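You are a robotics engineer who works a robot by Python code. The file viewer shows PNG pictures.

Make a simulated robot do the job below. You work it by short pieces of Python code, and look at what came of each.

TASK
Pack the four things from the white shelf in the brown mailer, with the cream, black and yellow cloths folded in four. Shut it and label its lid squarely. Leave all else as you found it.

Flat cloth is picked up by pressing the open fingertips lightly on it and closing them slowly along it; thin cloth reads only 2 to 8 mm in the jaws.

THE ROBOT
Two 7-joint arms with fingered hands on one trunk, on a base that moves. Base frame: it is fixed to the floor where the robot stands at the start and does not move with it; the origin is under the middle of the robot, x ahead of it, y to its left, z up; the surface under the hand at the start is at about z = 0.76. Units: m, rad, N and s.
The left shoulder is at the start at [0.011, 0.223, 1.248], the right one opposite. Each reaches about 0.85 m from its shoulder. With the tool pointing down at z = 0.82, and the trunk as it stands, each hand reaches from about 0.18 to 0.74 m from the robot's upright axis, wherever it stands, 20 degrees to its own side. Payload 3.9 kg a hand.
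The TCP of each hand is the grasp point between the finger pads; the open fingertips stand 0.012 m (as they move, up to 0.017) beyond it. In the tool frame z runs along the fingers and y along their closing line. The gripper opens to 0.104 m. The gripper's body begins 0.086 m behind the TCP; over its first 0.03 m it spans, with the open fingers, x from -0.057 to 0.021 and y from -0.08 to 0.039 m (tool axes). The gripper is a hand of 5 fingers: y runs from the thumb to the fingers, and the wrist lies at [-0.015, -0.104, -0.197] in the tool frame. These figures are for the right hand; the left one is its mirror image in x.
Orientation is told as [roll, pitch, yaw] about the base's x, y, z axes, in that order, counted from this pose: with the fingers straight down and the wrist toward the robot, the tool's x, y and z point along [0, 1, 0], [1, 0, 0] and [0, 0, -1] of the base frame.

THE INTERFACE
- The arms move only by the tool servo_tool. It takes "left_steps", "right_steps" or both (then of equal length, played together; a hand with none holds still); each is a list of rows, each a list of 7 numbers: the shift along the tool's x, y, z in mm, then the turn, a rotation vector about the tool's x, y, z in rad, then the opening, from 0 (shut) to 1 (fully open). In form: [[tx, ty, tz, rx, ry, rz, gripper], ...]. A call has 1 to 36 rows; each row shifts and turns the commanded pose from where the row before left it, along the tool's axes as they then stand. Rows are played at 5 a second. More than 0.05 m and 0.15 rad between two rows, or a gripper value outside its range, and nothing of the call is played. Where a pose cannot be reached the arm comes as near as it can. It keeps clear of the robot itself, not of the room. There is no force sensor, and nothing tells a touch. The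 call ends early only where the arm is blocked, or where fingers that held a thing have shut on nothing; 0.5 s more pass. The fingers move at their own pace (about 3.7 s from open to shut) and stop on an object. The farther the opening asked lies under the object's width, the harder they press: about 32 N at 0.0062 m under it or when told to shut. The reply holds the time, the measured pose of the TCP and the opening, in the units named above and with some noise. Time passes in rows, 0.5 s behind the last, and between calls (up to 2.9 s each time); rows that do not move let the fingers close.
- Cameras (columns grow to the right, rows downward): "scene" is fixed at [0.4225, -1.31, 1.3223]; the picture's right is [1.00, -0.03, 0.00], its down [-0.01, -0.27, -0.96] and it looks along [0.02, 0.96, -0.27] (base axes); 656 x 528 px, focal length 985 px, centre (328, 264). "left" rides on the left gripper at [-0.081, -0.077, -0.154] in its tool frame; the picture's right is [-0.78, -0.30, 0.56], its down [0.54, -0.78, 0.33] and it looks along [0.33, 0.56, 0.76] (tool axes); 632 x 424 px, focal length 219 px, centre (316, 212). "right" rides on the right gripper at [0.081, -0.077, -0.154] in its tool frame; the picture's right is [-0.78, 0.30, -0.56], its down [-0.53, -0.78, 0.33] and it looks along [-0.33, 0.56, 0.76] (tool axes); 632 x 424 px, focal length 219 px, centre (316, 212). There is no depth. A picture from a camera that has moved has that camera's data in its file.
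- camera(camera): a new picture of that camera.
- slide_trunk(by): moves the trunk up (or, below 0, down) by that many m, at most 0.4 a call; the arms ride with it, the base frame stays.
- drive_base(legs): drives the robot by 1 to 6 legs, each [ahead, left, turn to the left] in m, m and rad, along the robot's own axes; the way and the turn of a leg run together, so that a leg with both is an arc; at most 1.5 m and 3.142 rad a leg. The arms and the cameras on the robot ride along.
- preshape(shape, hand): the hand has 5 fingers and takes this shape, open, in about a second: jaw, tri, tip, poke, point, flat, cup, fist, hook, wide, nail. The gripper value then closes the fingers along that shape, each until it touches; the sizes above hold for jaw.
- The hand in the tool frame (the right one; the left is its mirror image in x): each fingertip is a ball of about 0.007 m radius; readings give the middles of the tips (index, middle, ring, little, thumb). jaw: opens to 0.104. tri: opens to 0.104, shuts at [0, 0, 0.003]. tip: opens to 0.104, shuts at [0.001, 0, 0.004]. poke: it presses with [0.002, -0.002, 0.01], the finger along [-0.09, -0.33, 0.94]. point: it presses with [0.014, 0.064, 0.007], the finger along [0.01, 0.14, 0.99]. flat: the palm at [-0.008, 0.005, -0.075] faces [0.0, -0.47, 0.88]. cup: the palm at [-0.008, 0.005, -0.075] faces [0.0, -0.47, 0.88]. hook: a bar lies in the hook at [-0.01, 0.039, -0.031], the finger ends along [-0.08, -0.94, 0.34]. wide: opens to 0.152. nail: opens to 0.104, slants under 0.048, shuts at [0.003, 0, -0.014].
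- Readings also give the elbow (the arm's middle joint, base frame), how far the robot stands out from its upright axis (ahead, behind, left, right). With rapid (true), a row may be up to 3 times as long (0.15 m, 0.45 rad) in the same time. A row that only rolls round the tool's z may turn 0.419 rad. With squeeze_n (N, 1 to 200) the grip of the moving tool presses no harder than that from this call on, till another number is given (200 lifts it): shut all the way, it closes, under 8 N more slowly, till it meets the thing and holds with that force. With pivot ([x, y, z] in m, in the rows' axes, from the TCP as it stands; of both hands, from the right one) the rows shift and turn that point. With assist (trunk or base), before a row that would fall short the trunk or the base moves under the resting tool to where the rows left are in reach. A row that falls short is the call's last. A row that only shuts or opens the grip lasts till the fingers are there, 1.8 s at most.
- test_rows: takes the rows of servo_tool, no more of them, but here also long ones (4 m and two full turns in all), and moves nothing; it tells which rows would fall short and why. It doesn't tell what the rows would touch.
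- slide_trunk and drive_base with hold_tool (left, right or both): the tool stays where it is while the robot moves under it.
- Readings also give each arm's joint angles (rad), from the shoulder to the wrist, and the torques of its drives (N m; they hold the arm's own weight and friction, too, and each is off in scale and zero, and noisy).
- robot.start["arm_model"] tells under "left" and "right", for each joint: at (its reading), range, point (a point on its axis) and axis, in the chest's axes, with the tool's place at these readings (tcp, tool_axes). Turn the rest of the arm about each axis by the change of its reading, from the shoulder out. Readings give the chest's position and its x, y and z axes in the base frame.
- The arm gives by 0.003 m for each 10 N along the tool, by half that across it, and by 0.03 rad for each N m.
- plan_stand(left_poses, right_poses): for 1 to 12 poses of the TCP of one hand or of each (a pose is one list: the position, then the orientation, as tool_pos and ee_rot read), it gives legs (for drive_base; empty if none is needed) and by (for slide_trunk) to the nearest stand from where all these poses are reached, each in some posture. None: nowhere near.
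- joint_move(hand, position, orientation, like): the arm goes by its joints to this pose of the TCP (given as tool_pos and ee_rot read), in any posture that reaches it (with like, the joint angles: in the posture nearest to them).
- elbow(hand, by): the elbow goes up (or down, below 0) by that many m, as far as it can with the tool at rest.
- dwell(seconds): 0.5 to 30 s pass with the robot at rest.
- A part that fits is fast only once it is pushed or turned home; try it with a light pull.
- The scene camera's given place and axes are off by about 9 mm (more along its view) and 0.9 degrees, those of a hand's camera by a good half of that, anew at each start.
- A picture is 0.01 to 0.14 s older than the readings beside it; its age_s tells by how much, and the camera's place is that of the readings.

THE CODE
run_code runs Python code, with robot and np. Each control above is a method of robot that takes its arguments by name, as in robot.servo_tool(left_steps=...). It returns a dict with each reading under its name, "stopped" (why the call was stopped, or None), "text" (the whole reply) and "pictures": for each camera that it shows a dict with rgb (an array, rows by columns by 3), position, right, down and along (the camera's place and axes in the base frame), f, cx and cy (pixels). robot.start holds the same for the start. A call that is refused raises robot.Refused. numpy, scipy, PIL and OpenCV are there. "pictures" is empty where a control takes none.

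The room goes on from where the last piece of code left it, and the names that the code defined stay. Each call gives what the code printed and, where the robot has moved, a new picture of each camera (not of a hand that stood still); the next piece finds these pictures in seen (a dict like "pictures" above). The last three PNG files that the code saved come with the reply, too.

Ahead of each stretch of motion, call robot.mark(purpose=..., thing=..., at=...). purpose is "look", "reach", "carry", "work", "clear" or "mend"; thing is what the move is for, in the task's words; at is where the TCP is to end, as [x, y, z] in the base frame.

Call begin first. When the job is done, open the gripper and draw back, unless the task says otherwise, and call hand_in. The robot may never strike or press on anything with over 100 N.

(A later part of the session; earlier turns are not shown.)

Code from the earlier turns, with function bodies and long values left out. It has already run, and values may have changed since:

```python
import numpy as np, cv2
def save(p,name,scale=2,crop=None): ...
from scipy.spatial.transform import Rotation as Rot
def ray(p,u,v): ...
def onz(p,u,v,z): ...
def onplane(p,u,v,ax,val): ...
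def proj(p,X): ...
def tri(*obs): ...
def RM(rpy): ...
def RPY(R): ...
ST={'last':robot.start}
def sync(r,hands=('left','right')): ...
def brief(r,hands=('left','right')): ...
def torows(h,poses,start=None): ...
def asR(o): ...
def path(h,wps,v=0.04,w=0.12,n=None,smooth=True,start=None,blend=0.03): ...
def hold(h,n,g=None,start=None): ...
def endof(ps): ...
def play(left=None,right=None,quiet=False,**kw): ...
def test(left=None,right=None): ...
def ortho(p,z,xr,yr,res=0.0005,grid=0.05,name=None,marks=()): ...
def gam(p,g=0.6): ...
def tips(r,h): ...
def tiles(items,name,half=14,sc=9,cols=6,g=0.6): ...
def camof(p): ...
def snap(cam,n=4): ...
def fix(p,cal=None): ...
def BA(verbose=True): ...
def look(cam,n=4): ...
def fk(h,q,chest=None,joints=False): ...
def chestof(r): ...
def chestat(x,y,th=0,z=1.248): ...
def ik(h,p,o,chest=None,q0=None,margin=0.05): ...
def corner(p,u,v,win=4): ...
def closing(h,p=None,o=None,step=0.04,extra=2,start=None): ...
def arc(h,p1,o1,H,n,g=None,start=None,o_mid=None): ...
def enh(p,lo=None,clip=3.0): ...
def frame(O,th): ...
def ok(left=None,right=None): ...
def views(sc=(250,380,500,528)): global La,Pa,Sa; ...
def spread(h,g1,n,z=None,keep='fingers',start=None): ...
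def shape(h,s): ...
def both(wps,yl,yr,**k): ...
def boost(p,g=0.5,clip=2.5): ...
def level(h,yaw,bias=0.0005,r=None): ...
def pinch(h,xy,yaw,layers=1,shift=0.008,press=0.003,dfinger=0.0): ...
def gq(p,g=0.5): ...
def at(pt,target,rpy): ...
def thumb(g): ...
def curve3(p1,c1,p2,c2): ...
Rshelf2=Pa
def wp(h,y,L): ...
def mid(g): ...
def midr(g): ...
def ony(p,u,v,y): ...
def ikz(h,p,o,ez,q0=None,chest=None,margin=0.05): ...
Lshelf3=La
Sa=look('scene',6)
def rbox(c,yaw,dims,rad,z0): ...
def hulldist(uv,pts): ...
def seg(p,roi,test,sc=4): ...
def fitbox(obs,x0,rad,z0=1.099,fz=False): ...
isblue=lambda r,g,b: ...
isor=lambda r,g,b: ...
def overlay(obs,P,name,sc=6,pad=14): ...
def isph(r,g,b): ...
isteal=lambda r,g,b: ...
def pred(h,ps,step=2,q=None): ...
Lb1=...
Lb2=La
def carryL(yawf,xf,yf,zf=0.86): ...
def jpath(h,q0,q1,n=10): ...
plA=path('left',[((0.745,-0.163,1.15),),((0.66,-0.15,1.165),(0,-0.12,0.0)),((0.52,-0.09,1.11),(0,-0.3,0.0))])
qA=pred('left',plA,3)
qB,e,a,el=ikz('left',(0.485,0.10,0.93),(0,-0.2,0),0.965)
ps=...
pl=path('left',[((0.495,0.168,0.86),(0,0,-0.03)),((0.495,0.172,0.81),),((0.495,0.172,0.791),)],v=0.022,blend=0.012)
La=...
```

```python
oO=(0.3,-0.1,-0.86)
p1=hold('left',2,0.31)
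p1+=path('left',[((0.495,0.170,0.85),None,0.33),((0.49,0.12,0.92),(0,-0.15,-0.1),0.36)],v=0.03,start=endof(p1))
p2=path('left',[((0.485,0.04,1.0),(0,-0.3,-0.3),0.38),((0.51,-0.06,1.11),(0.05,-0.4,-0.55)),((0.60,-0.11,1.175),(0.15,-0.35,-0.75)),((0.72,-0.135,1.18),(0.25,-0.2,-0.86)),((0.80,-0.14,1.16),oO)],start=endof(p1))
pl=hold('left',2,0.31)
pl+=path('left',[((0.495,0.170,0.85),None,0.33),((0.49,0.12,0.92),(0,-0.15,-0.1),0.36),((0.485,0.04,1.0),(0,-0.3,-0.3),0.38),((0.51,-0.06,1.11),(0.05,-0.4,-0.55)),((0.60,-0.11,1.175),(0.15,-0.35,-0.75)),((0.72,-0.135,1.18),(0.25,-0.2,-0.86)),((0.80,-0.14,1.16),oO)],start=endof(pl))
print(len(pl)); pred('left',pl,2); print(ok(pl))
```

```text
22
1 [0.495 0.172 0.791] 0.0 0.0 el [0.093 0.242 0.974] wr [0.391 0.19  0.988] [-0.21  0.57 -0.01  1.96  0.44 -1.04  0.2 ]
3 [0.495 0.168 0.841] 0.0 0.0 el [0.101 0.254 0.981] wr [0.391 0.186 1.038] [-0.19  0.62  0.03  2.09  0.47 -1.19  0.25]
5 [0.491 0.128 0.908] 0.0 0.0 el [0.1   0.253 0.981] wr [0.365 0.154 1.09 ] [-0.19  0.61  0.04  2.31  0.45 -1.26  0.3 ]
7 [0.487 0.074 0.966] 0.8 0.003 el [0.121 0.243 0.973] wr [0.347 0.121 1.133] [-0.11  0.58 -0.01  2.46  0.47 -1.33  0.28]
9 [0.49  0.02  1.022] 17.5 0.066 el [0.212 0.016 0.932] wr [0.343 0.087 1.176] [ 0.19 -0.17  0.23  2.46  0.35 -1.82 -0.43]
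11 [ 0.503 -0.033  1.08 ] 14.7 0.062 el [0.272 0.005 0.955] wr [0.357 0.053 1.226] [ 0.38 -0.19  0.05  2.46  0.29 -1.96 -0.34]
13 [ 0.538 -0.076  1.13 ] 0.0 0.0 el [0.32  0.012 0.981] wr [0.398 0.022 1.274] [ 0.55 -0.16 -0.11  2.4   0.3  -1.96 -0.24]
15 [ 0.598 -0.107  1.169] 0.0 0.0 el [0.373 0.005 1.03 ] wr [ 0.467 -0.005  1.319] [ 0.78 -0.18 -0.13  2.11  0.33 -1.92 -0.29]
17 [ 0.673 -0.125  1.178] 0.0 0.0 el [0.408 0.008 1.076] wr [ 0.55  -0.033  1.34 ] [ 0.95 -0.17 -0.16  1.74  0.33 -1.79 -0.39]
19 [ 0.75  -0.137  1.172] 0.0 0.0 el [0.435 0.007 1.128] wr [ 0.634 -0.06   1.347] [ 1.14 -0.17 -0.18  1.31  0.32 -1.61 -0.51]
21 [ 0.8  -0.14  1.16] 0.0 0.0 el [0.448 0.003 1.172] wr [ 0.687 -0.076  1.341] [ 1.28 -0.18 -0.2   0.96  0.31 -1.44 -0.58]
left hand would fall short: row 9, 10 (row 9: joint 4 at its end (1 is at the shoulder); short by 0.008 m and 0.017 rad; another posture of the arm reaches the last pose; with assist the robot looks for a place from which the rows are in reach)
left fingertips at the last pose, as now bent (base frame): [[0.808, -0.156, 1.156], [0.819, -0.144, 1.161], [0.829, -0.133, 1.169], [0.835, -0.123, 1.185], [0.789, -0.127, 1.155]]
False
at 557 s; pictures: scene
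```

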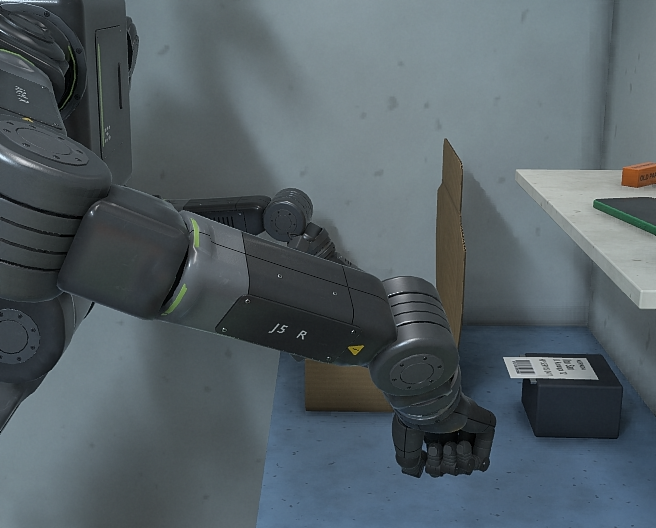

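```python
pl=hold('left',2,0.31)
pl+=path('left',[((0.495,0.170,0.85),None,0.33),((0.50,0.11,0.92),(0,-0.12,-0.25),0.36),((0.51,0.02,1.0),(0,-0.22,-0.6),0.38),((0.525,-0.075,1.10),(0.05,-0.32,-0.75)),((0.60,-0.12,1.17),(0.15,-0.3,-0.82)),((0.72,-0.135,1.18),(0.25,-0.2,-0.86)),((0.80,-0.14,1.16),oO)],start=endof(pl))
print(len(pl)); pred('left',pl,2)
if ok(pl):
    robot.mark(purpose='clear',thing='blue bar',at=[0.50,0.11,0.92])
    r=play(pl[:6]); print(r['stands out'],r['left_fingertips']); Lm2=look('left'); save(gam(Lm2,0.6),'a.png',2)
    rest=pl[6:]
```

```text
22
1 [0.495 0.172 0.791] 0.0 0.0 el [0.093 0.242 0.974] wr [0.391 0.19  0.988] [-0.21  0.57 -0.01  1.96  0.44 -1.04  0.2 ]
3 [0.495 0.167 0.841] 0.0 0.0 el [0.101 0.254 0.981] wr [0.392 0.185 1.038] [-0.19  0.61  0.02  2.08  0.47 -1.19  0.25]
5 [0.499 0.124 0.903] 0.0 0.0 el [0.116 0.266 0.989] wr [0.383 0.163 1.09 ] [-0.14  0.66  0.01  2.25  0.57 -1.24  0.21]
7 [0.505 0.069 0.957] 0.0 0.0 el [0.154 0.271 0.993] wr [0.387 0.137 1.134] [ 0.01  0.68 -0.07  2.33  0.7  -1.3   0.15]
9 [0.511 0.011 1.009] 0.0 0.0 el [0.212 0.261 0.996] wr [0.4   0.107 1.178] [ 0.23  0.65 -0.18  2.36  0.82 -1.39  0.11]
11 [ 0.52  -0.042  1.066] 0.0 0.0 el [0.281 0.228 1.003] wr [0.406 0.064 1.226] [ 0.48  0.53 -0.31  2.38  0.8  -1.53  0.18]
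13 [ 0.545 -0.087  1.119] 0.0 0.0 el [0.35  0.187 1.032] wr [0.43  0.024 1.275] [ 0.73  0.4  -0.42  2.28  0.79 -1.63  0.2 ]
15 [ 0.6   -0.117  1.164] 0.0 0.0 el [0.402 0.151 1.079] wr [ 0.482 -0.011  1.322] [ 0.96  0.29 -0.5   2.05  0.77 -1.64  0.13]
17 [ 0.674 -0.129  1.176] 0.0 0.0 el [0.43  0.126 1.119] wr [ 0.556 -0.037  1.342] [ 1.11  0.21 -0.57  1.71  0.75 -1.56 -0.03]
19 [ 0.751 -0.137  1.172] 0.0 0.0 el [0.45  0.094 1.162] wr [ 0.635 -0.06   1.347] [ 1.26  0.12 -0.62  1.31  0.73 -1.44 -0.22]
21 [ 0.8  -0.14  1.16] 0.0 0.0 el [0.459 0.063 1.197] wr [ 0.687 -0.076  1.341] [ 1.37  0.02 -0.65  0.96  0.72 -1.32 -0.36]
t=559.5 stopped=None base=[0.127, -0.1579, 0.008]
 left [0.4989, 0.1237, 0.9038] [-0.005, -0.087, -0.195] w=0.0372 err(mm)=[ 0.1 -0.7  0.8] elbow=[0.118, 0.268, 0.989]
[0.47, 0.33, 0.5, 0.6] [[-0.0057, 0.0251, 0.0042], [0.0114, 0.026, 0.0039], [0.0278, 0.0262, 0.0009], [0.0419, 0.0268, -0.0116], [-0.0005, -0.0254, 0.0032]]
at 560 s; pictures: scene, left, a.png
```

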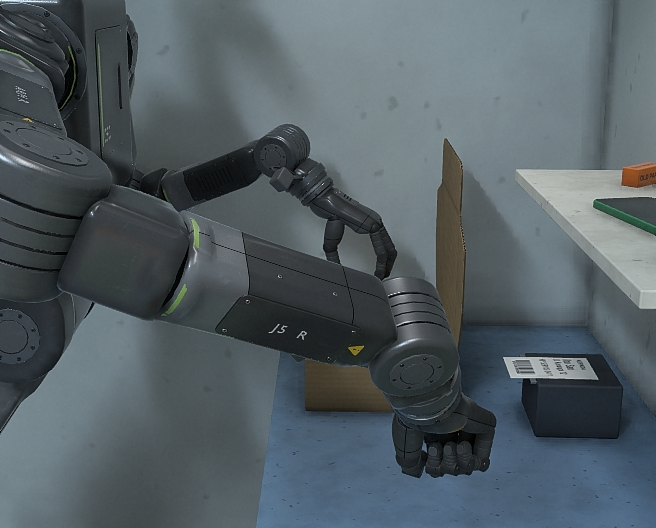

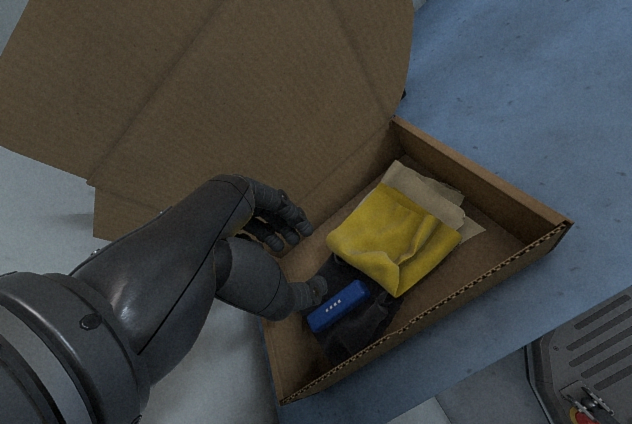

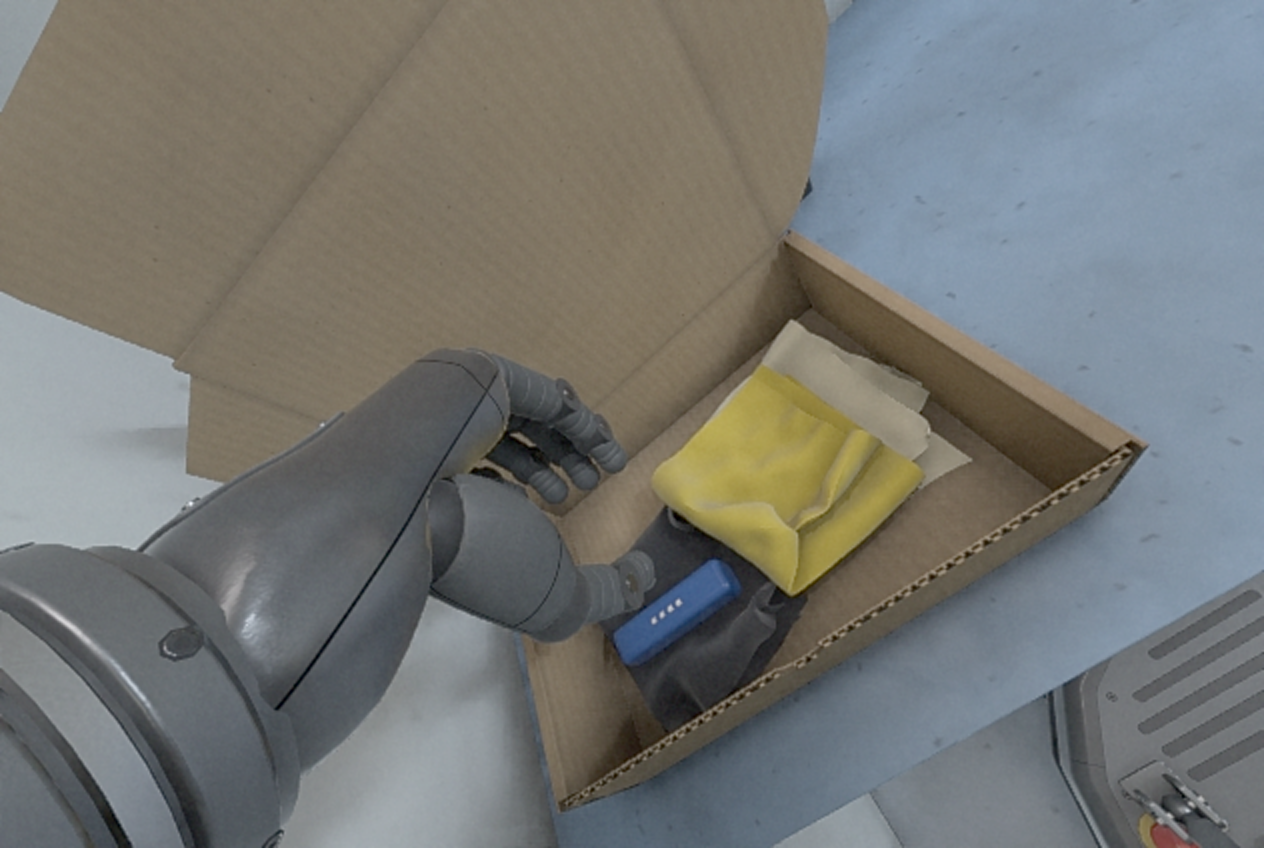

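```python
robot.mark(purpose='reach',thing='orange box on the shelf',at=[0.826,-0.134,1.114])
r=robot.elbow(hand='left',by=-0.022); ST['last']=r; print(r['left_elbow'],r['stopped'],r['stands out'])
pl=path('left',[((0.51,0.02,1.0),(0,-0.22,-0.6),0.38),((0.525,-0.075,1.10),(0.05,-0.32,-0.75)),((0.60,-0.12,1.17),(0.15,-0.3,-0.82)),((0.72,-0.135,1.18),(0.25,-0.2,-0.86)),((0.80,-0.14,1.16),oO)])
pred('left',pl,3)
if r['left_elbow'][1]<0.245 and ok(pl):
    r=play(pl); print(r['stands out'],r['left_joint angles'])
    views((480,40,656,260)); Lo1=La
    mk=[t[:2] for t in tips(r,'left')]
    ortho(gq(La,0.8),1.121,(0.72,0.92),(-0.25,-0.02),0.00025,0.05,'b.png',mk)
```

```text
[0.116, 0.238, 0.968] None [0.47, 0.33, 0.47, 0.6]
2 [0.506 0.06  0.963] 0.0 0.0 el [0.161 0.242 0.973] wr [0.39  0.133 1.139] [ 0.03  0.57 -0.02  2.33  0.71 -1.38  0.05]
5 [ 0.516 -0.021  1.043] 0.0 0.0 el [0.252 0.217 0.982] wr [0.404 0.081 1.207] [ 0.36  0.49 -0.2   2.38  0.79 -1.54  0.08]
8 [ 0.549 -0.09   1.123] 0.0 0.0 el [0.353 0.163 1.023] wr [0.434 0.021 1.278] [ 0.72  0.32 -0.38  2.27  0.75 -1.69  0.14]
11 [ 0.639 -0.125  1.173] 0.0 0.0 el [0.417 0.122 1.091] wr [ 0.521 -0.026  1.335] [ 1.02  0.2  -0.48  1.87  0.72 -1.65  0.  ]
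14 [ 0.752 -0.137  1.172] 0.0 0.0 el [0.449 0.083 1.156] wr [ 0.636 -0.061  1.347] [ 1.24  0.08 -0.57  1.3   0.68 -1.46 -0.25]
16 [ 0.8  -0.14  1.16] 0.0 0.0 el [0.458 0.056 1.192] wr [ 0.687 -0.076  1.341] [ 1.35  0.   -0.6   0.96  0.67 -1.34 -0.38]
t=564.8 stopped=None base=[0.127, -0.1579, 0.008]
 left [0.8007, -0.1399, 1.1601] [0.3, -0.1, -0.861] w=0.0391 err(mm)=[0.7 0.1 0.1] elbow=[0.459, 0.072, 1.202]
[0.73, 0.32, 0.3, 0.6] [1.386, 0.051, -0.712, 0.976, 0.775, -1.306, -0.332]
at 565 s; pictures: scene, left, a.png, c.png, b.png
```

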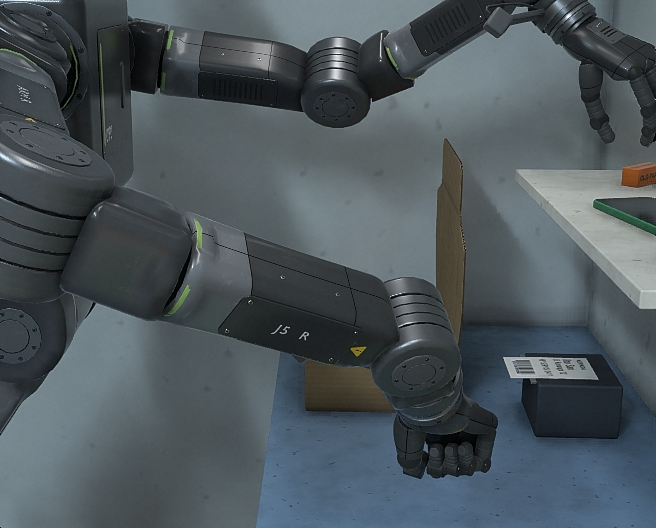

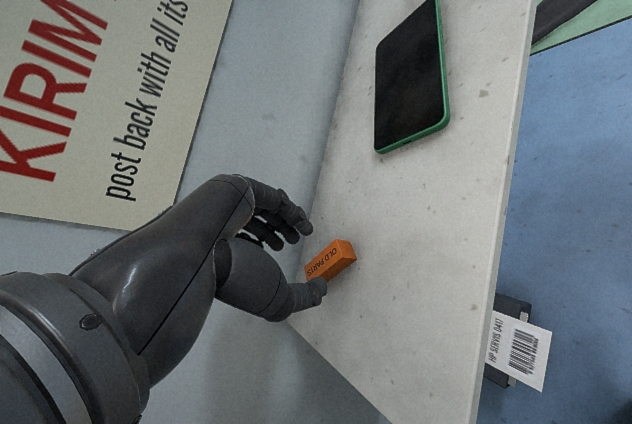

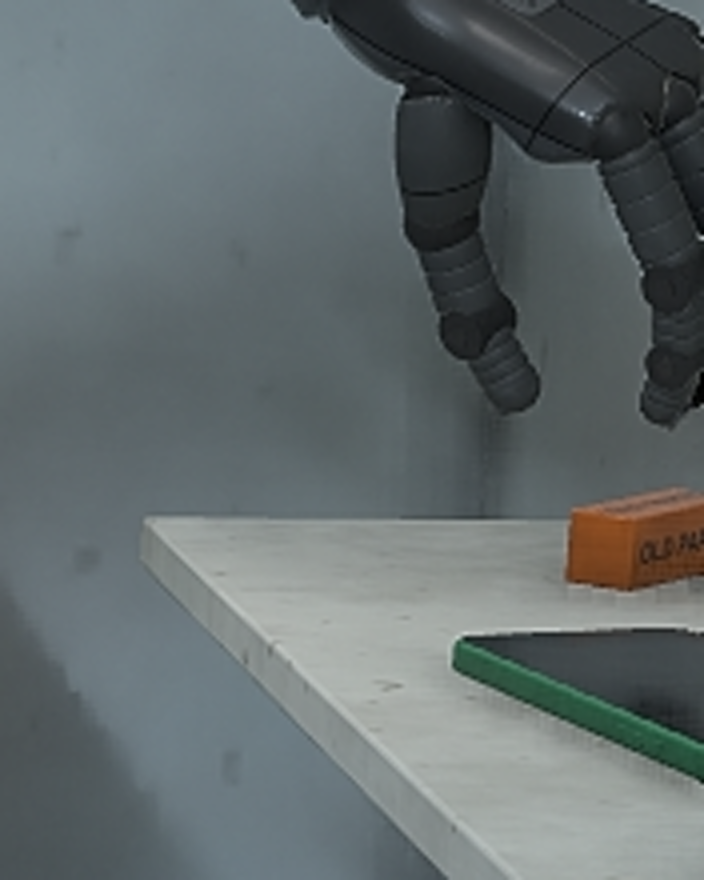

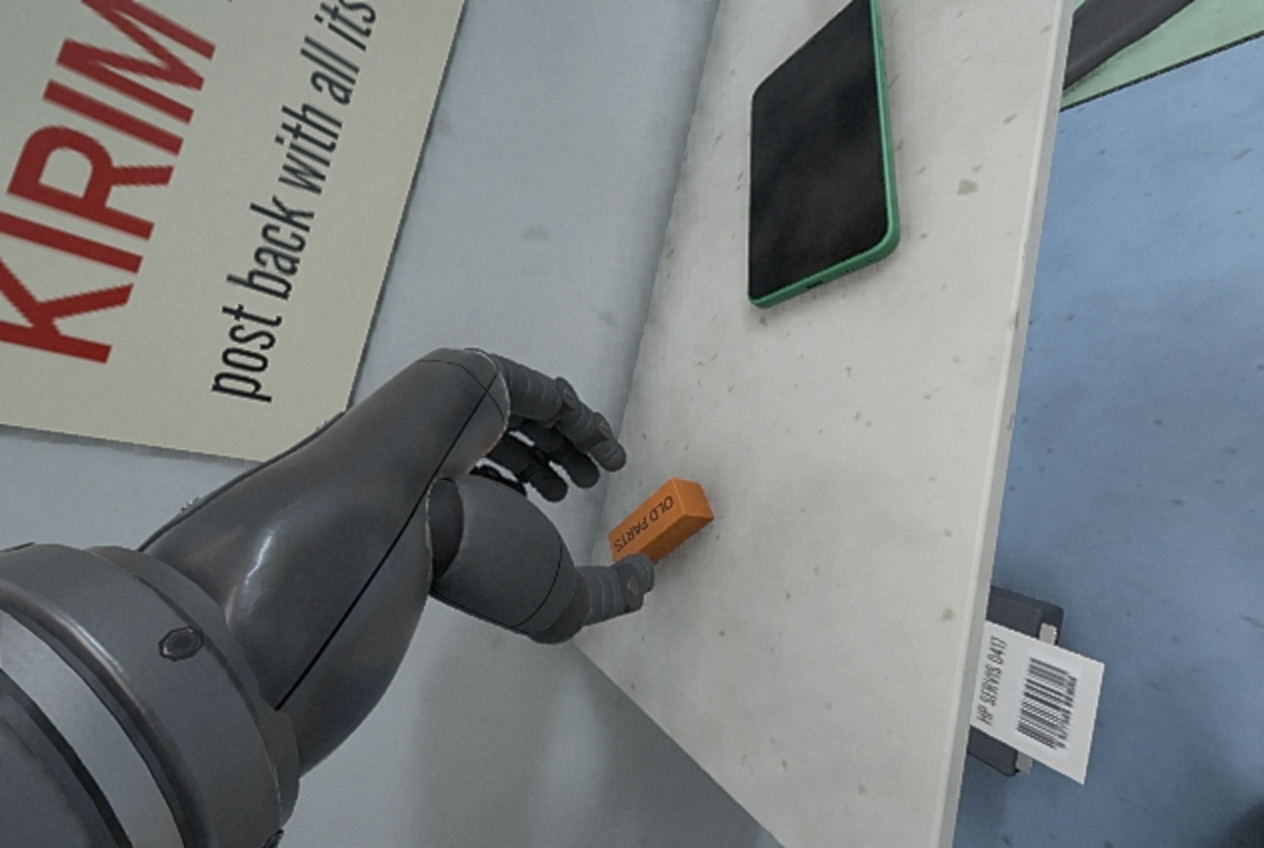

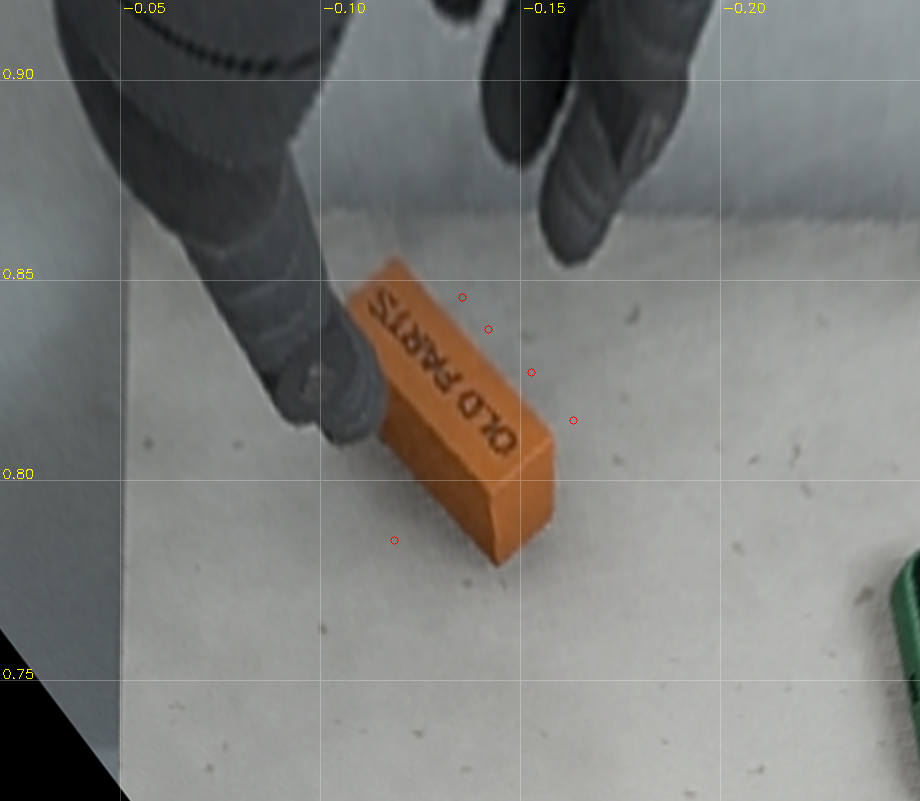

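```python
oO=(0.3,-0.1,-0.845)
pl=path('left',[((0.819,-0.137,1.135),oO,0.37),((0.8235,-0.1335,1.115),None,0.37)],v=0.015,blend=0.005)
pl+=hold('left',6,0.0,start=endof(pl))
if ok(pl):
    r=play(pl,squeeze_n=5); print(r['left_fingertips'],r['stands out']); print(tips(r,'left'))
    views((480,40,656,260))
```

```text
t=568.4 stopped=None base=[0.127, -0.1579, 0.008]
 left [0.8239, -0.134, 1.1155] [0.3, -0.096, -0.843] w=0.0149 err(mm)=[ 0.4 -0.5  0.5] elbow=[0.458, 0.063, 1.191]
[[-0.0057, 0.0134, 0.0039], [0.0119, 0.0132, 0.0039], [0.0282, 0.0118, -0.0004], [0.0428, 0.0088, -0.0118], [-0.0013, -0.0204, 0.0033]] [0.75, 0.32, 0.29, 0.6]
[[ 0.8299 -0.1472  1.1114]
 [ 0.842  -0.1355  1.1166]
 [ 0.8512 -0.1243  1.1253]
 [ 0.8561 -0.1139  1.1402]
 [ 0.8104 -0.1193  1.11  ]]
at 568 s; pictures: scene, left, a.png, b.png, c.png
```

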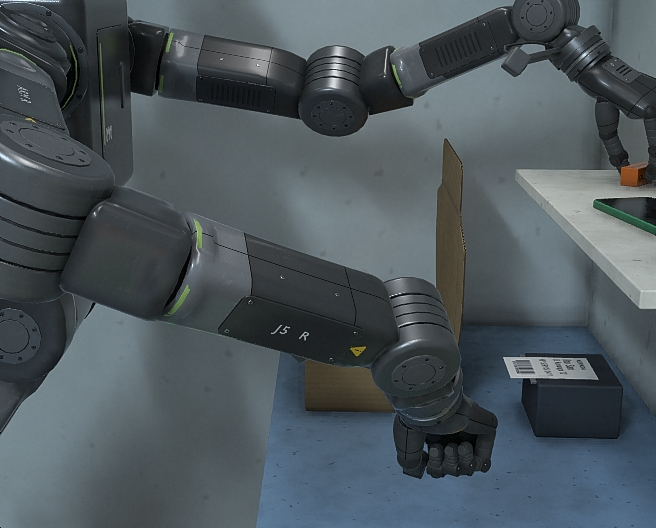

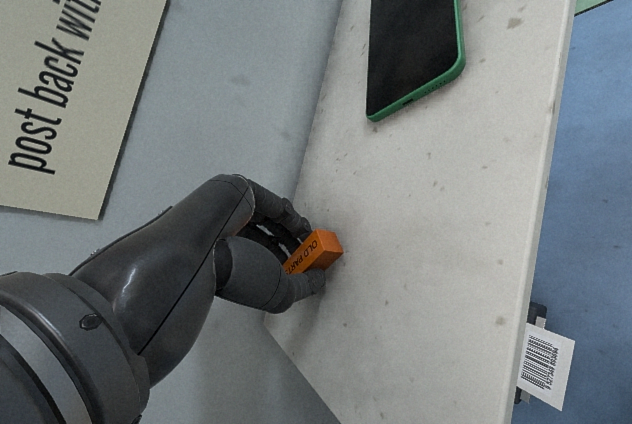

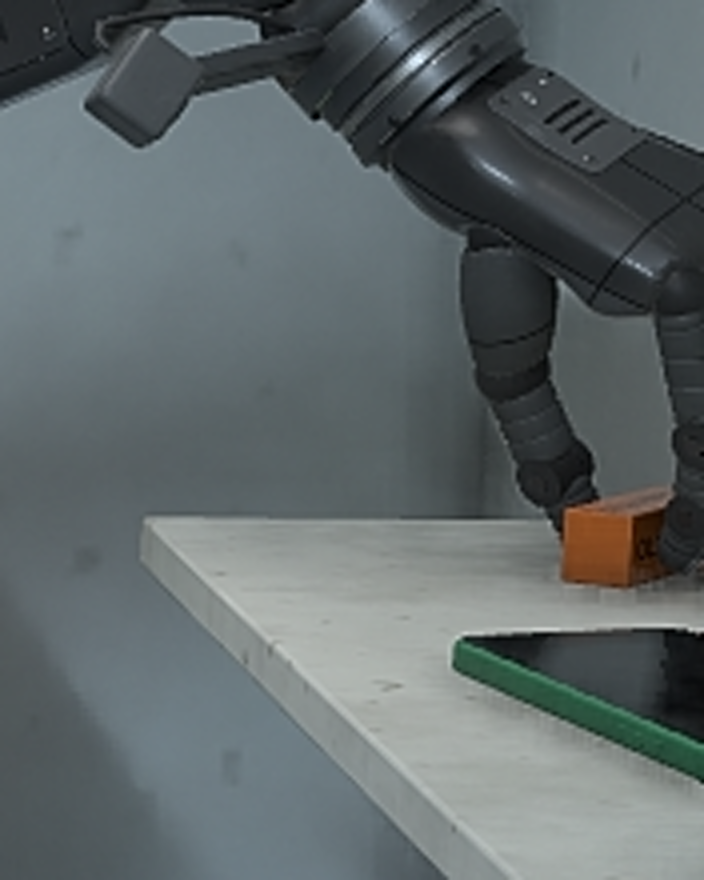

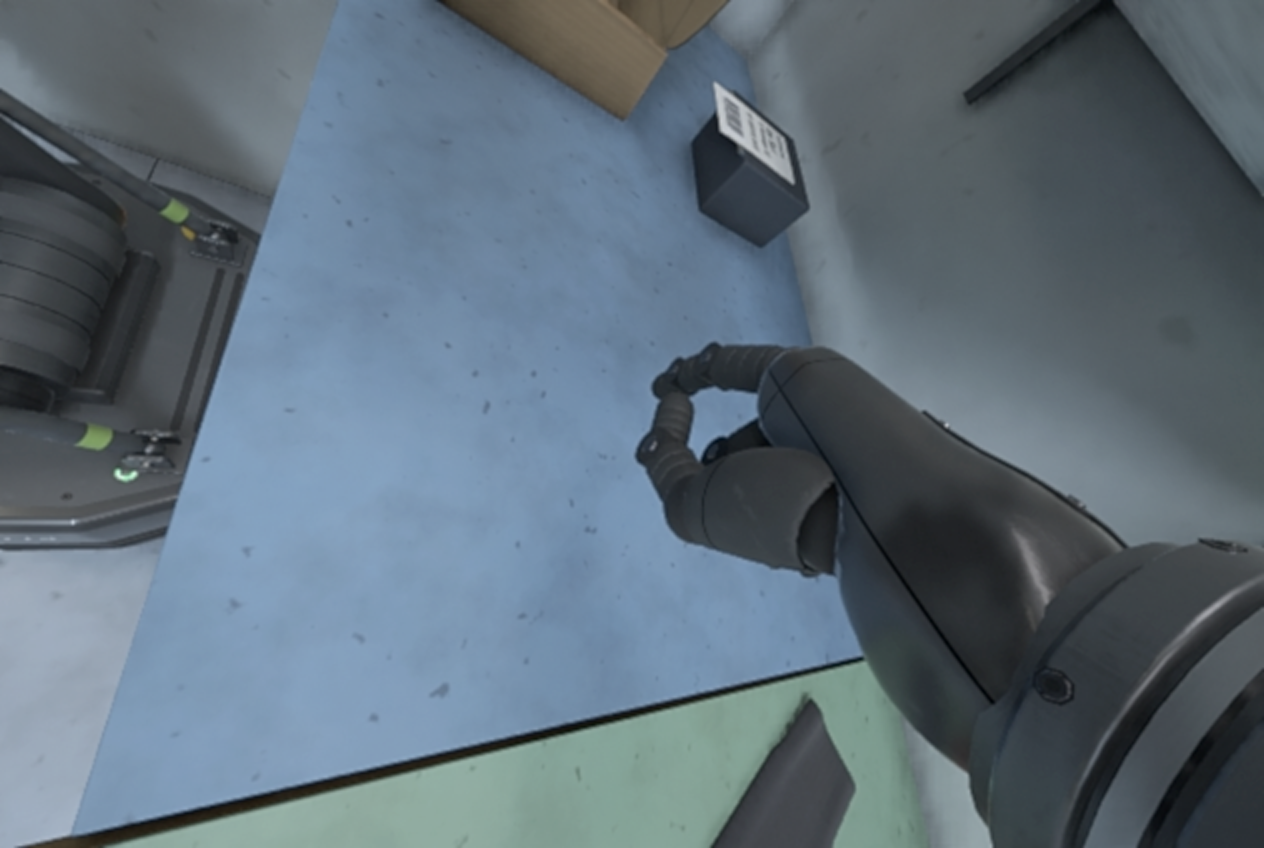

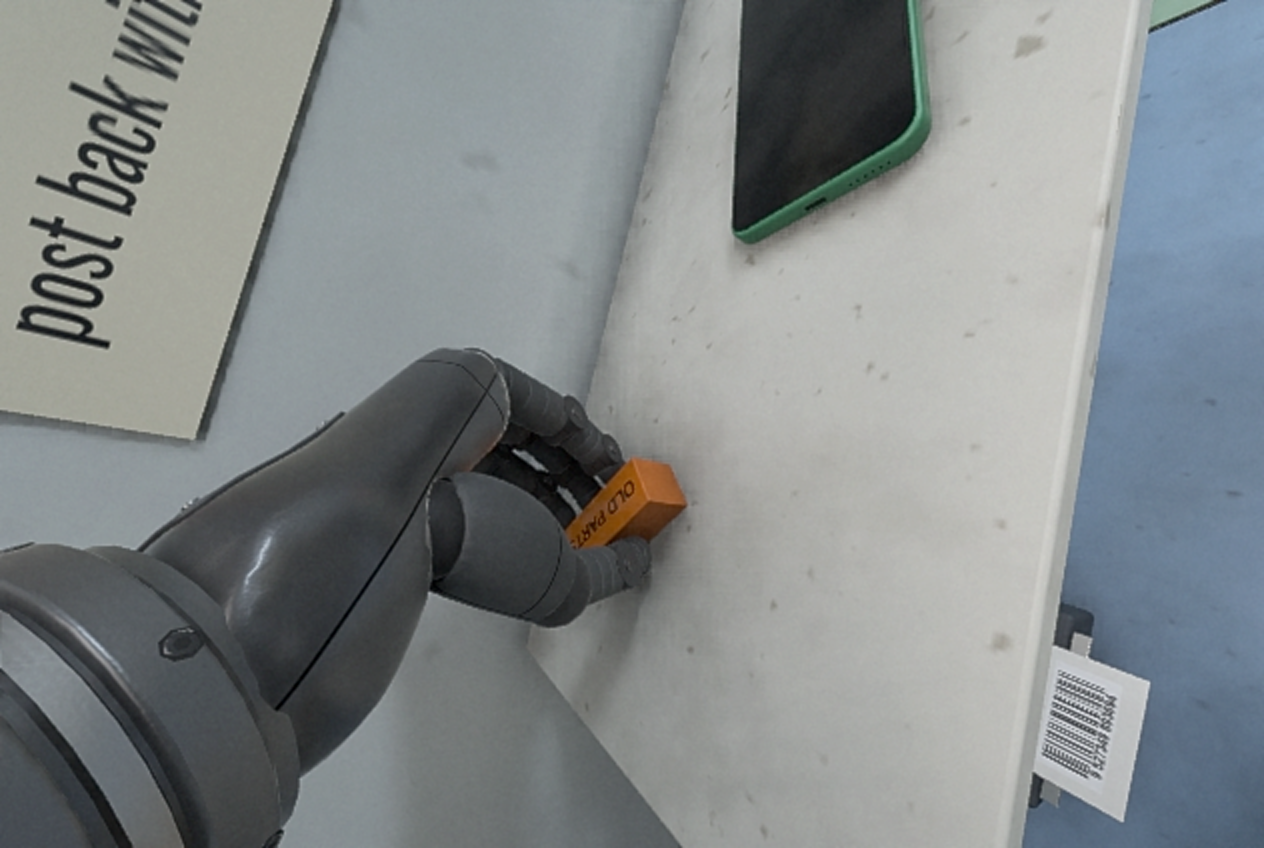

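```python
Lo2=La
plA=path('left',[((0.818,-0.135,1.15),),((0.68,-0.135,1.165),(0.3,-0.2,-0.8)),((0.535,-0.10,1.12),(0.25,-0.3,-0.65))])
qA=pred('left',plA,3)
pB=(0.505,0.12,0.92); oB=(0.3,-0.2,-0.1)
qB,e,a,el=ikz('left',pB,oB,0.955); print(e,a,el,np.round(qB,2))
jpath('left',qA,qB)
ps=path('left',[((0.548,0.175,0.85),(0.3,-0.1,-0.03)),((0.552,0.18,0.79),)],start=dict(p=np.array(pB),R=RM(oB),g=0))
pred('left',ps,2,qB)
```

```text
2 [ 0.765 -0.135  1.156] 0.0 0.0 el [0.453 0.096 1.167] wr [ 0.645 -0.069  1.332] [ 1.28  0.13 -0.71  1.26  0.72 -1.38 -0.18]
5 [ 0.653 -0.128  1.157] 0.0 0.0 el [0.425 0.139 1.113] wr [ 0.521 -0.059  1.322] [ 1.09  0.27 -0.68  1.86  0.64 -1.59  0.13]
8 [ 0.551 -0.104  1.125] 0.0 0.0 el [0.383 0.172 1.062] wr [ 0.407 -0.036  1.282] [ 0.88  0.37 -0.68  2.32  0.51 -1.75  0.37]
9 [ 0.535 -0.1    1.12 ] 0.0 0.0 el [0.376 0.176 1.055] wr [ 0.389 -0.032  1.275] [ 0.85  0.38 -0.68  2.38  0.49 -1.78  0.41]
0.0 0.0 [0.1152 0.2079 0.955 ] [-0.13  0.47 -0.14  2.36 -0.02 -1.36  0.22]
0.0 [ 0.535 -0.1    1.12 ] [ 0.25 -0.3  -0.65] el [0.376 0.176 1.055] wr [ 0.389 -0.032  1.275] knuckle [ 0.574 -0.116  1.174]
0.1 [ 0.542 -0.088  1.104] [ 0.21 -0.31 -0.59] el [0.356 0.179 1.034] wr [ 0.395 -0.021  1.258] knuckle [ 0.582 -0.1    1.158]
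0.2 [ 0.548 -0.074  1.086] [ 0.17 -0.32 -0.52] el [0.333 0.182 1.015] wr [ 0.399 -0.01   1.24 ] knuckle [ 0.589 -0.082  1.14 ]
0.3 [ 0.552 -0.056  1.067] [ 0.15 -0.32 -0.46] el [0.309 0.185 0.998] wr [0.401 0.002 1.221] knuckle [ 0.594 -0.061  1.121]
0.4 [ 0.554 -0.037  1.046] [ 0.13 -0.31 -0.39] el [0.284 0.189 0.984] wr [0.401 0.014 1.202] knuckle [ 0.597 -0.038  1.1  ]
0.5 [ 0.553 -0.015  1.025] [ 0.13 -0.3  -0.33] el [0.257 0.192 0.972] wr [0.4   0.026 1.182] knuckle [ 0.597 -0.014  1.078]
0.6 [0.55  0.009 1.003] [ 0.14 -0.29 -0.27] el [0.229 0.195 0.963] wr [0.396 0.039 1.162] knuckle [0.594 0.012 1.055]
0.7 [0.544 0.035 0.981] [ 0.17 -0.27 -0.22] el [0.201 0.198 0.957] wr [0.39  0.052 1.143] knuckle [0.588 0.039 1.033]
0.8 [0.534 0.063 0.959] [ 0.2  -0.25 -0.18] el [0.173 0.202 0.953] wr [0.382 0.064 1.124] knuckle [0.579 0.067 1.011]
0.9 [0.521 0.091 0.939] [ 0.25 -0.23 -0.13] el [0.144 0.205 0.953] wr [0.372 0.077 1.105] knuckle [0.567 0.095 0.99 ]
1.0 [0.505 0.12  0.92 ] [ 0.3 -0.2 -0.1] el [0.115 0.208 0.955] wr [0.361 0.09  1.088] knuckle [0.552 0.124 0.97 ]
1 [0.525 0.145 0.888] 0.0 0.0 el [0.124 0.212 0.957] wr [0.389 0.11  1.063] [-0.1   0.48 -0.12  2.22  0.01 -1.29  0.22]
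3 [0.548 0.175 0.834] 0.0 0.0 el [0.136 0.211 0.956] wr [0.424 0.135 1.015] [-0.06  0.47 -0.12  1.99  0.03 -1.17  0.21]
5 [0.552 0.18  0.79 ] 0.0 0.0 el [0.132 0.203 0.952] wr [0.428 0.14  0.971] [-0.07  0.45 -0.14  1.86 -0.01 -1.02  0.22]
at 568 s; pictures: none, as the robot has not moved
```

```python
plA=path('left',[((0.818,-0.135,1.15),),((0.68,-0.135,1.165),(0.3,-0.2,-0.8)),((0.51,-0.10,1.11),(0.25,-0.22,-0.7))])
qA=pred('left',plA,20)
pB=(0.49,0.12,0.92); oB=(0.3,-0.15,-0.1)
qB,e,a,el=ikz('left',pB,oB,0.955); print(e,a,el,np.round(qB,2))
robot.mark(purpose='carry',thing='orange box',at=[0.552,0.18,0.79])
if ok(plA):
    r=play(plA); print(r['left_joint angles'],r['left_fingertips'])
    jpath('left',r['left_joint angles'],qB)
    La=look('left'); save(gam(La,0.8),'a.png',2)
```

```text
10 [ 0.51 -0.1   1.11] 0.0 0.0 el [0.378 0.175 1.057] wr [ 0.378 -0.033  1.277] [ 0.86  0.38 -0.7   2.42  0.57 -1.85  0.41]
0.0 0.0 [0.1128 0.2076 0.955 ] [-0.14  0.46 -0.13  2.4  -0.   -1.43  0.2 ]
t=571.1 stopped=None base=[0.127, -0.1579, 0.008]
 left [0.5096, -0.0996, 1.1112] [0.251, -0.22, -0.702] w=0.0143 err(mm)=[-0.4  0.4  1.2] elbow=[0.381, 0.187, 1.068]
[0.899, 0.414, -0.735, 2.416, 0.597, -1.829, 0.457] [[-0.0057, 0.0134, 0.0039], [0.0119, 0.0132, 0.0039], [0.0278, 0.0127, 0.0007], [0.0428, 0.0088, -0.0118], [0.0006, -0.0195, 0.0027]]
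0.0 [ 0.51  -0.1    1.111] [ 0.25 -0.22 -0.7 ] el [0.382 0.185 1.069] wr [ 0.377 -0.033  1.279] knuckle [ 0.551 -0.121  1.162]
0.1 [ 0.517 -0.091  1.097] [ 0.21 -0.24 -0.64] el [0.362 0.187 1.045] wr [ 0.383 -0.023  1.263] knuckle [ 0.56  -0.108  1.149]
0.2 [ 0.524 -0.079  1.082] [ 0.17 -0.26 -0.58] el [0.339 0.19  1.024] wr [ 0.388 -0.011  1.246] knuckle [ 0.568 -0.091  1.133]
0.3 [ 0.53  -0.063  1.064] [ 0.14 -0.26 -0.51] el [0.315 0.192 1.005] wr [0.391 0.    1.228] knuckle [ 0.575 -0.072  1.116]
0.4 [ 0.534 -0.045  1.045] [ 0.12 -0.26 -0.44] el [0.289 0.194 0.989] wr [0.392 0.012 1.209] knuckle [ 0.579 -0.049  1.096]
0.5 [ 0.535 -0.023  1.025] [ 0.12 -0.26 -0.38] el [0.261 0.197 0.976] wr [0.391 0.025 1.189] knuckle [ 0.581 -0.024  1.076]
0.6 [0.533 0.002 1.003] [ 0.13 -0.24 -0.31] el [0.233 0.199 0.965] wr [0.388 0.037 1.17 ] knuckle [0.58  0.003 1.054]
0.7 [0.528 0.029 0.981] [ 0.15 -0.23 -0.25] el [0.203 0.201 0.958] wr [0.382 0.05  1.15 ] knuckle [0.575 0.032 1.031]
0.8 [0.519 0.058 0.96 ] [ 0.19 -0.2  -0.19] el [0.173 0.203 0.954] wr [0.375 0.063 1.131] knuckle [0.566 0.062 1.009]
0.9 [0.506 0.089 0.939] [ 0.24 -0.18 -0.14] el [0.142 0.206 0.953] wr [0.365 0.077 1.112] knuckle [0.554 0.093 0.988]
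1.0 [0.489 0.121 0.92 ] [ 0.3  -0.15 -0.1 ] el [0.112 0.208 0.954] wr [0.353 0.09  1.095] knuckle [0.538 0.124 0.968]
at 571 s; pictures: scene, left, a.png
```

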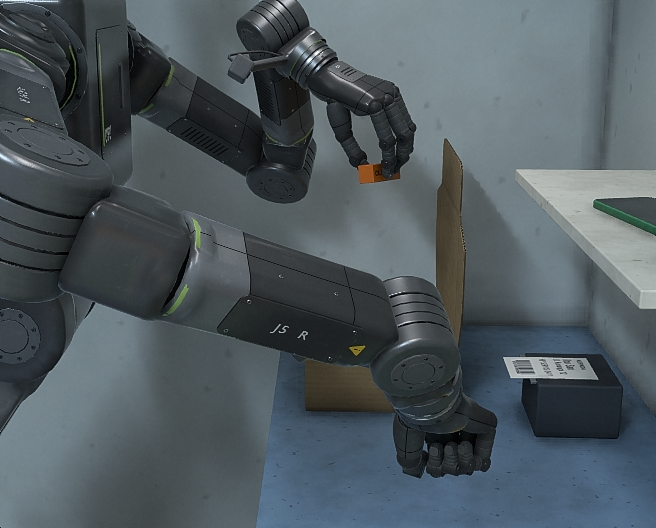

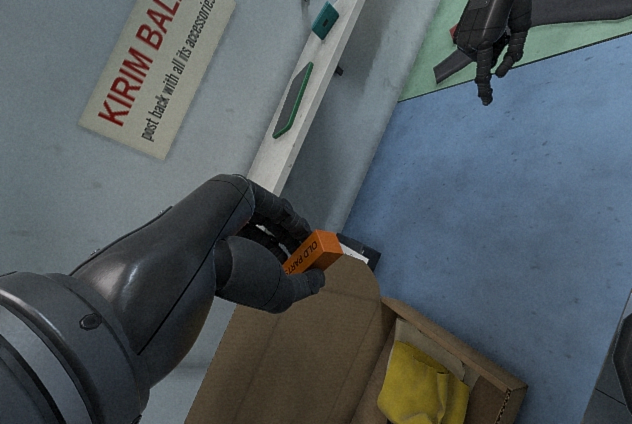

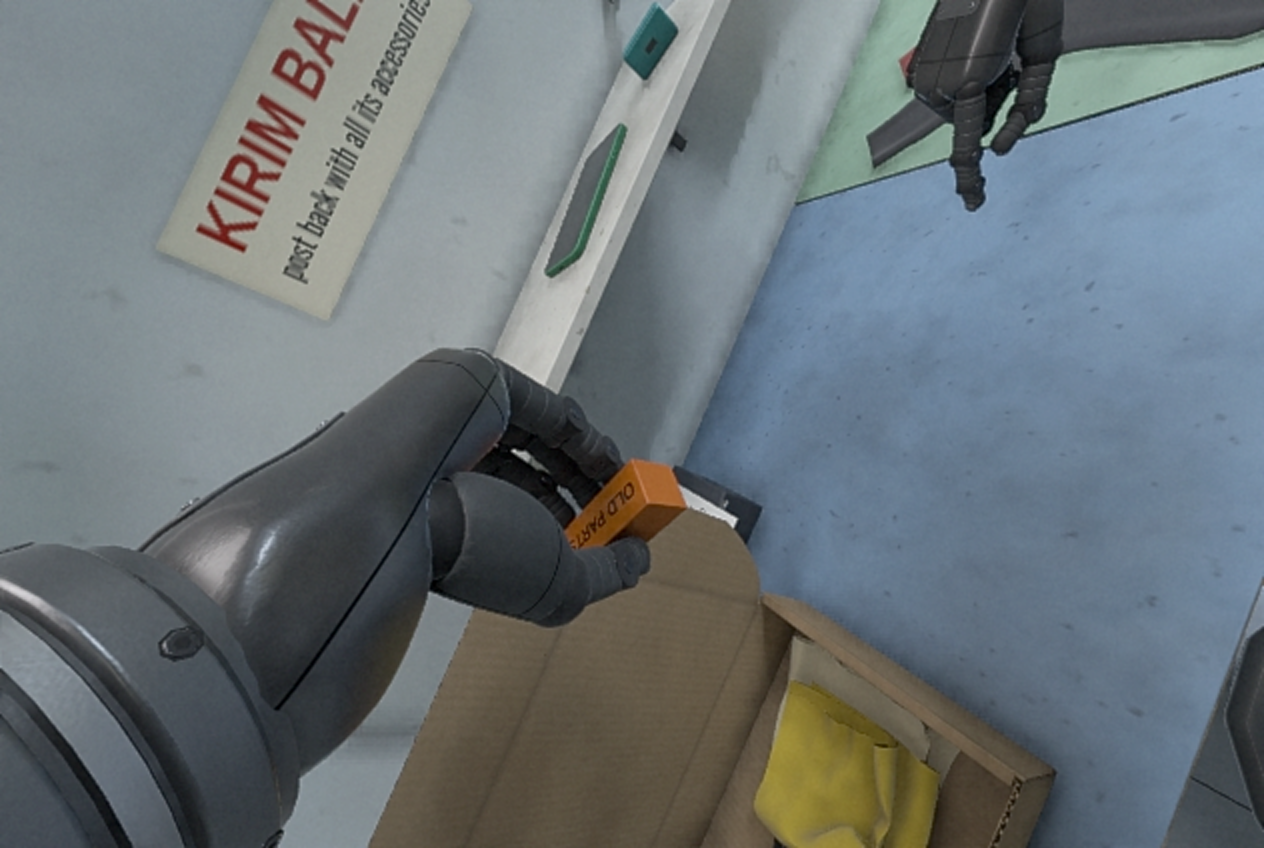

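```python
Lshelf4=La
r=robot.joint_move(hand='left',position=list(pB),orientation=list(oB),like=[float(v) for v in qB]); ST['last']=r; sync(r,['left']); brief(r,['left'])
Lm3=look('left')
pl=path('left',[((0.548,0.178,0.85),(0.3,-0.1,-0.03)),((0.552,0.183,0.81),),((0.552,0.183,0.790),)],v=0.022,blend=0.012)
if not r['stopped'] and ok(pl):
    r=play(pl); print(r['stands out'],r['left_fingertips'])
    La=look('left'); save(gam(La,0.6),'a.png',2)
```

```text
t=574.2 stopped=None base=[0.127, -0.1579, 0.008]
 left [0.4897, 0.1197, 0.9203] [0.304, -0.155, -0.105] w=0.0143 err(mm)=[0. 0. 0.] elbow=[0.114, 0.208, 0.952]
t=576.7 stopped=None base=[0.127, -0.1579, 0.008]
 left [0.5511, 0.1826, 0.7896] [0.298, -0.096, -0.03] w=0.0141 err(mm)=[-0.9 -0.4 -0.4] elbow=[0.131, 0.201, 0.948]
[0.48, 0.33, 0.43, 0.6] [[-0.0043, 0.0134, 0.0038], [0.0119, 0.0132, 0.0039], [0.0275, 0.0121, 0.0001], [0.0428, 0.0088, -0.0118], [0.0006, -0.0195, 0.0027]]
at 577 s; pictures: scene, left, a.png
```

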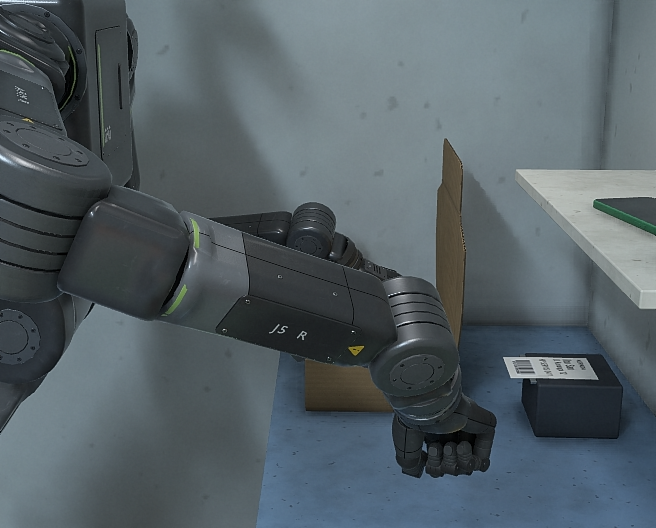

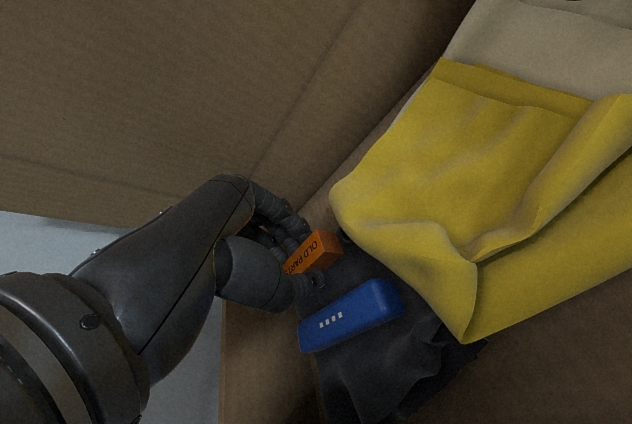

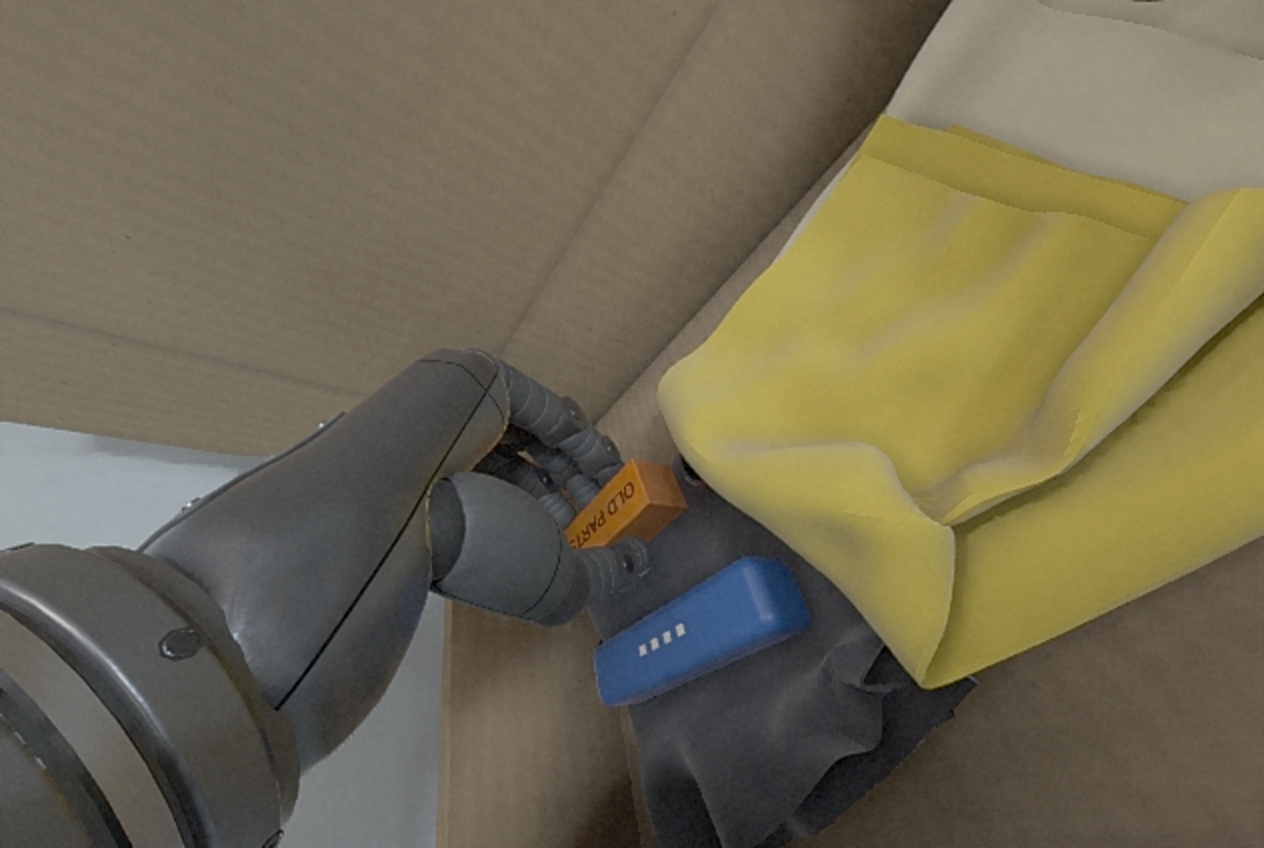

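```python
def isph2(r,g,b): return ((g-r>0.2*g+3)&(g-b>2))|((r+g+b)<3*62)
obsP=[(Lb1,seg(Lb1,(380,55,604,228),isph2)),(Lb2,seg(Lb2,(368,10,632,222),isph2)),(Lo1,seg(Lo1,(368,0,456,160),isph2)),(Lo2,seg(Lo2,(360,0,472,128),isph2)),(Sa,seg(look('scene'),(585,192,656,240),isph))]
def rbox2(c,yaw,dims,rad,z0,rc=0.009):
    L,W,H=dims; pts=[]
    for sx in (-1,1):
        for sy in (-1,1):
            for a in np.linspace(0,np.pi/2,6):
                for z,dr in [(0,-rad),(rad*0.3,-rad*0.3),(rad,0),(H-rad,0),(H-rad*0.3,-rad*0.3),(H,-rad)]:
                    pts.append([sx*(L/2-rc+(rc+dr)*np.cos(a)),sy*(W/2-rc+(rc+dr)*np.sin(a)),z])
    return np.array(pts)@Rot.from_euler('z',yaw).as_matrix().T+np.array([c[0],c[1],z0])
_rb=rbox; rbox=rbox2
xP,e=fitbox(obsP,[0.772,-0.331,1.753,0.147,0.073,0.009],0.0015,z0=1.10,fz=True); print(np.round(xP,4),e)
overlay(obsP,rbox(xP[:2],xP[2],xP[3:6],0.0015,1.10+xP[6]),'a.png'); rbox=_rb
obsT=[(Rshelf2,seg(Rshelf2,(436,135,480,180),isteal)),(Lshelf3,seg(Lshelf3,(78,14,124,60),isteal)),(Lshelf4,seg(Lshelf4,(305,0,345,45),isteal))]
for y0 in (0.9,1.57,2.2):
    xT,e=fitbox(obsT,[0.76,-0.49,y0,0.042,0.025,0.03],0.004,z0=1.10,fz=True); print(np.round(xT,4),e)
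overlay(obsT,rbox(xT[:2],xT[2],xT[3:6],0.004,1.10+xT[6]),'b.png')
```

```text
[ 0.7736 -0.3327  1.7605  0.1493  0.0712  0.0079 -0.0001] 0.28407377554409363
[ 0.7492 -0.4851  0.7217  0.0473  0.0145  0.0293  0.0023] 2.43693557929403
[ 0.7487 -0.4846  1.58    0.036   0.0378  0.0274  0.004 ] 2.4438001150856126
[ 0.7486 -0.4844  2.031  -0.0071  0.0465  0.0279  0.0035] 2.3459758270067925
at 577 s; pictures: a.png, b.png
```

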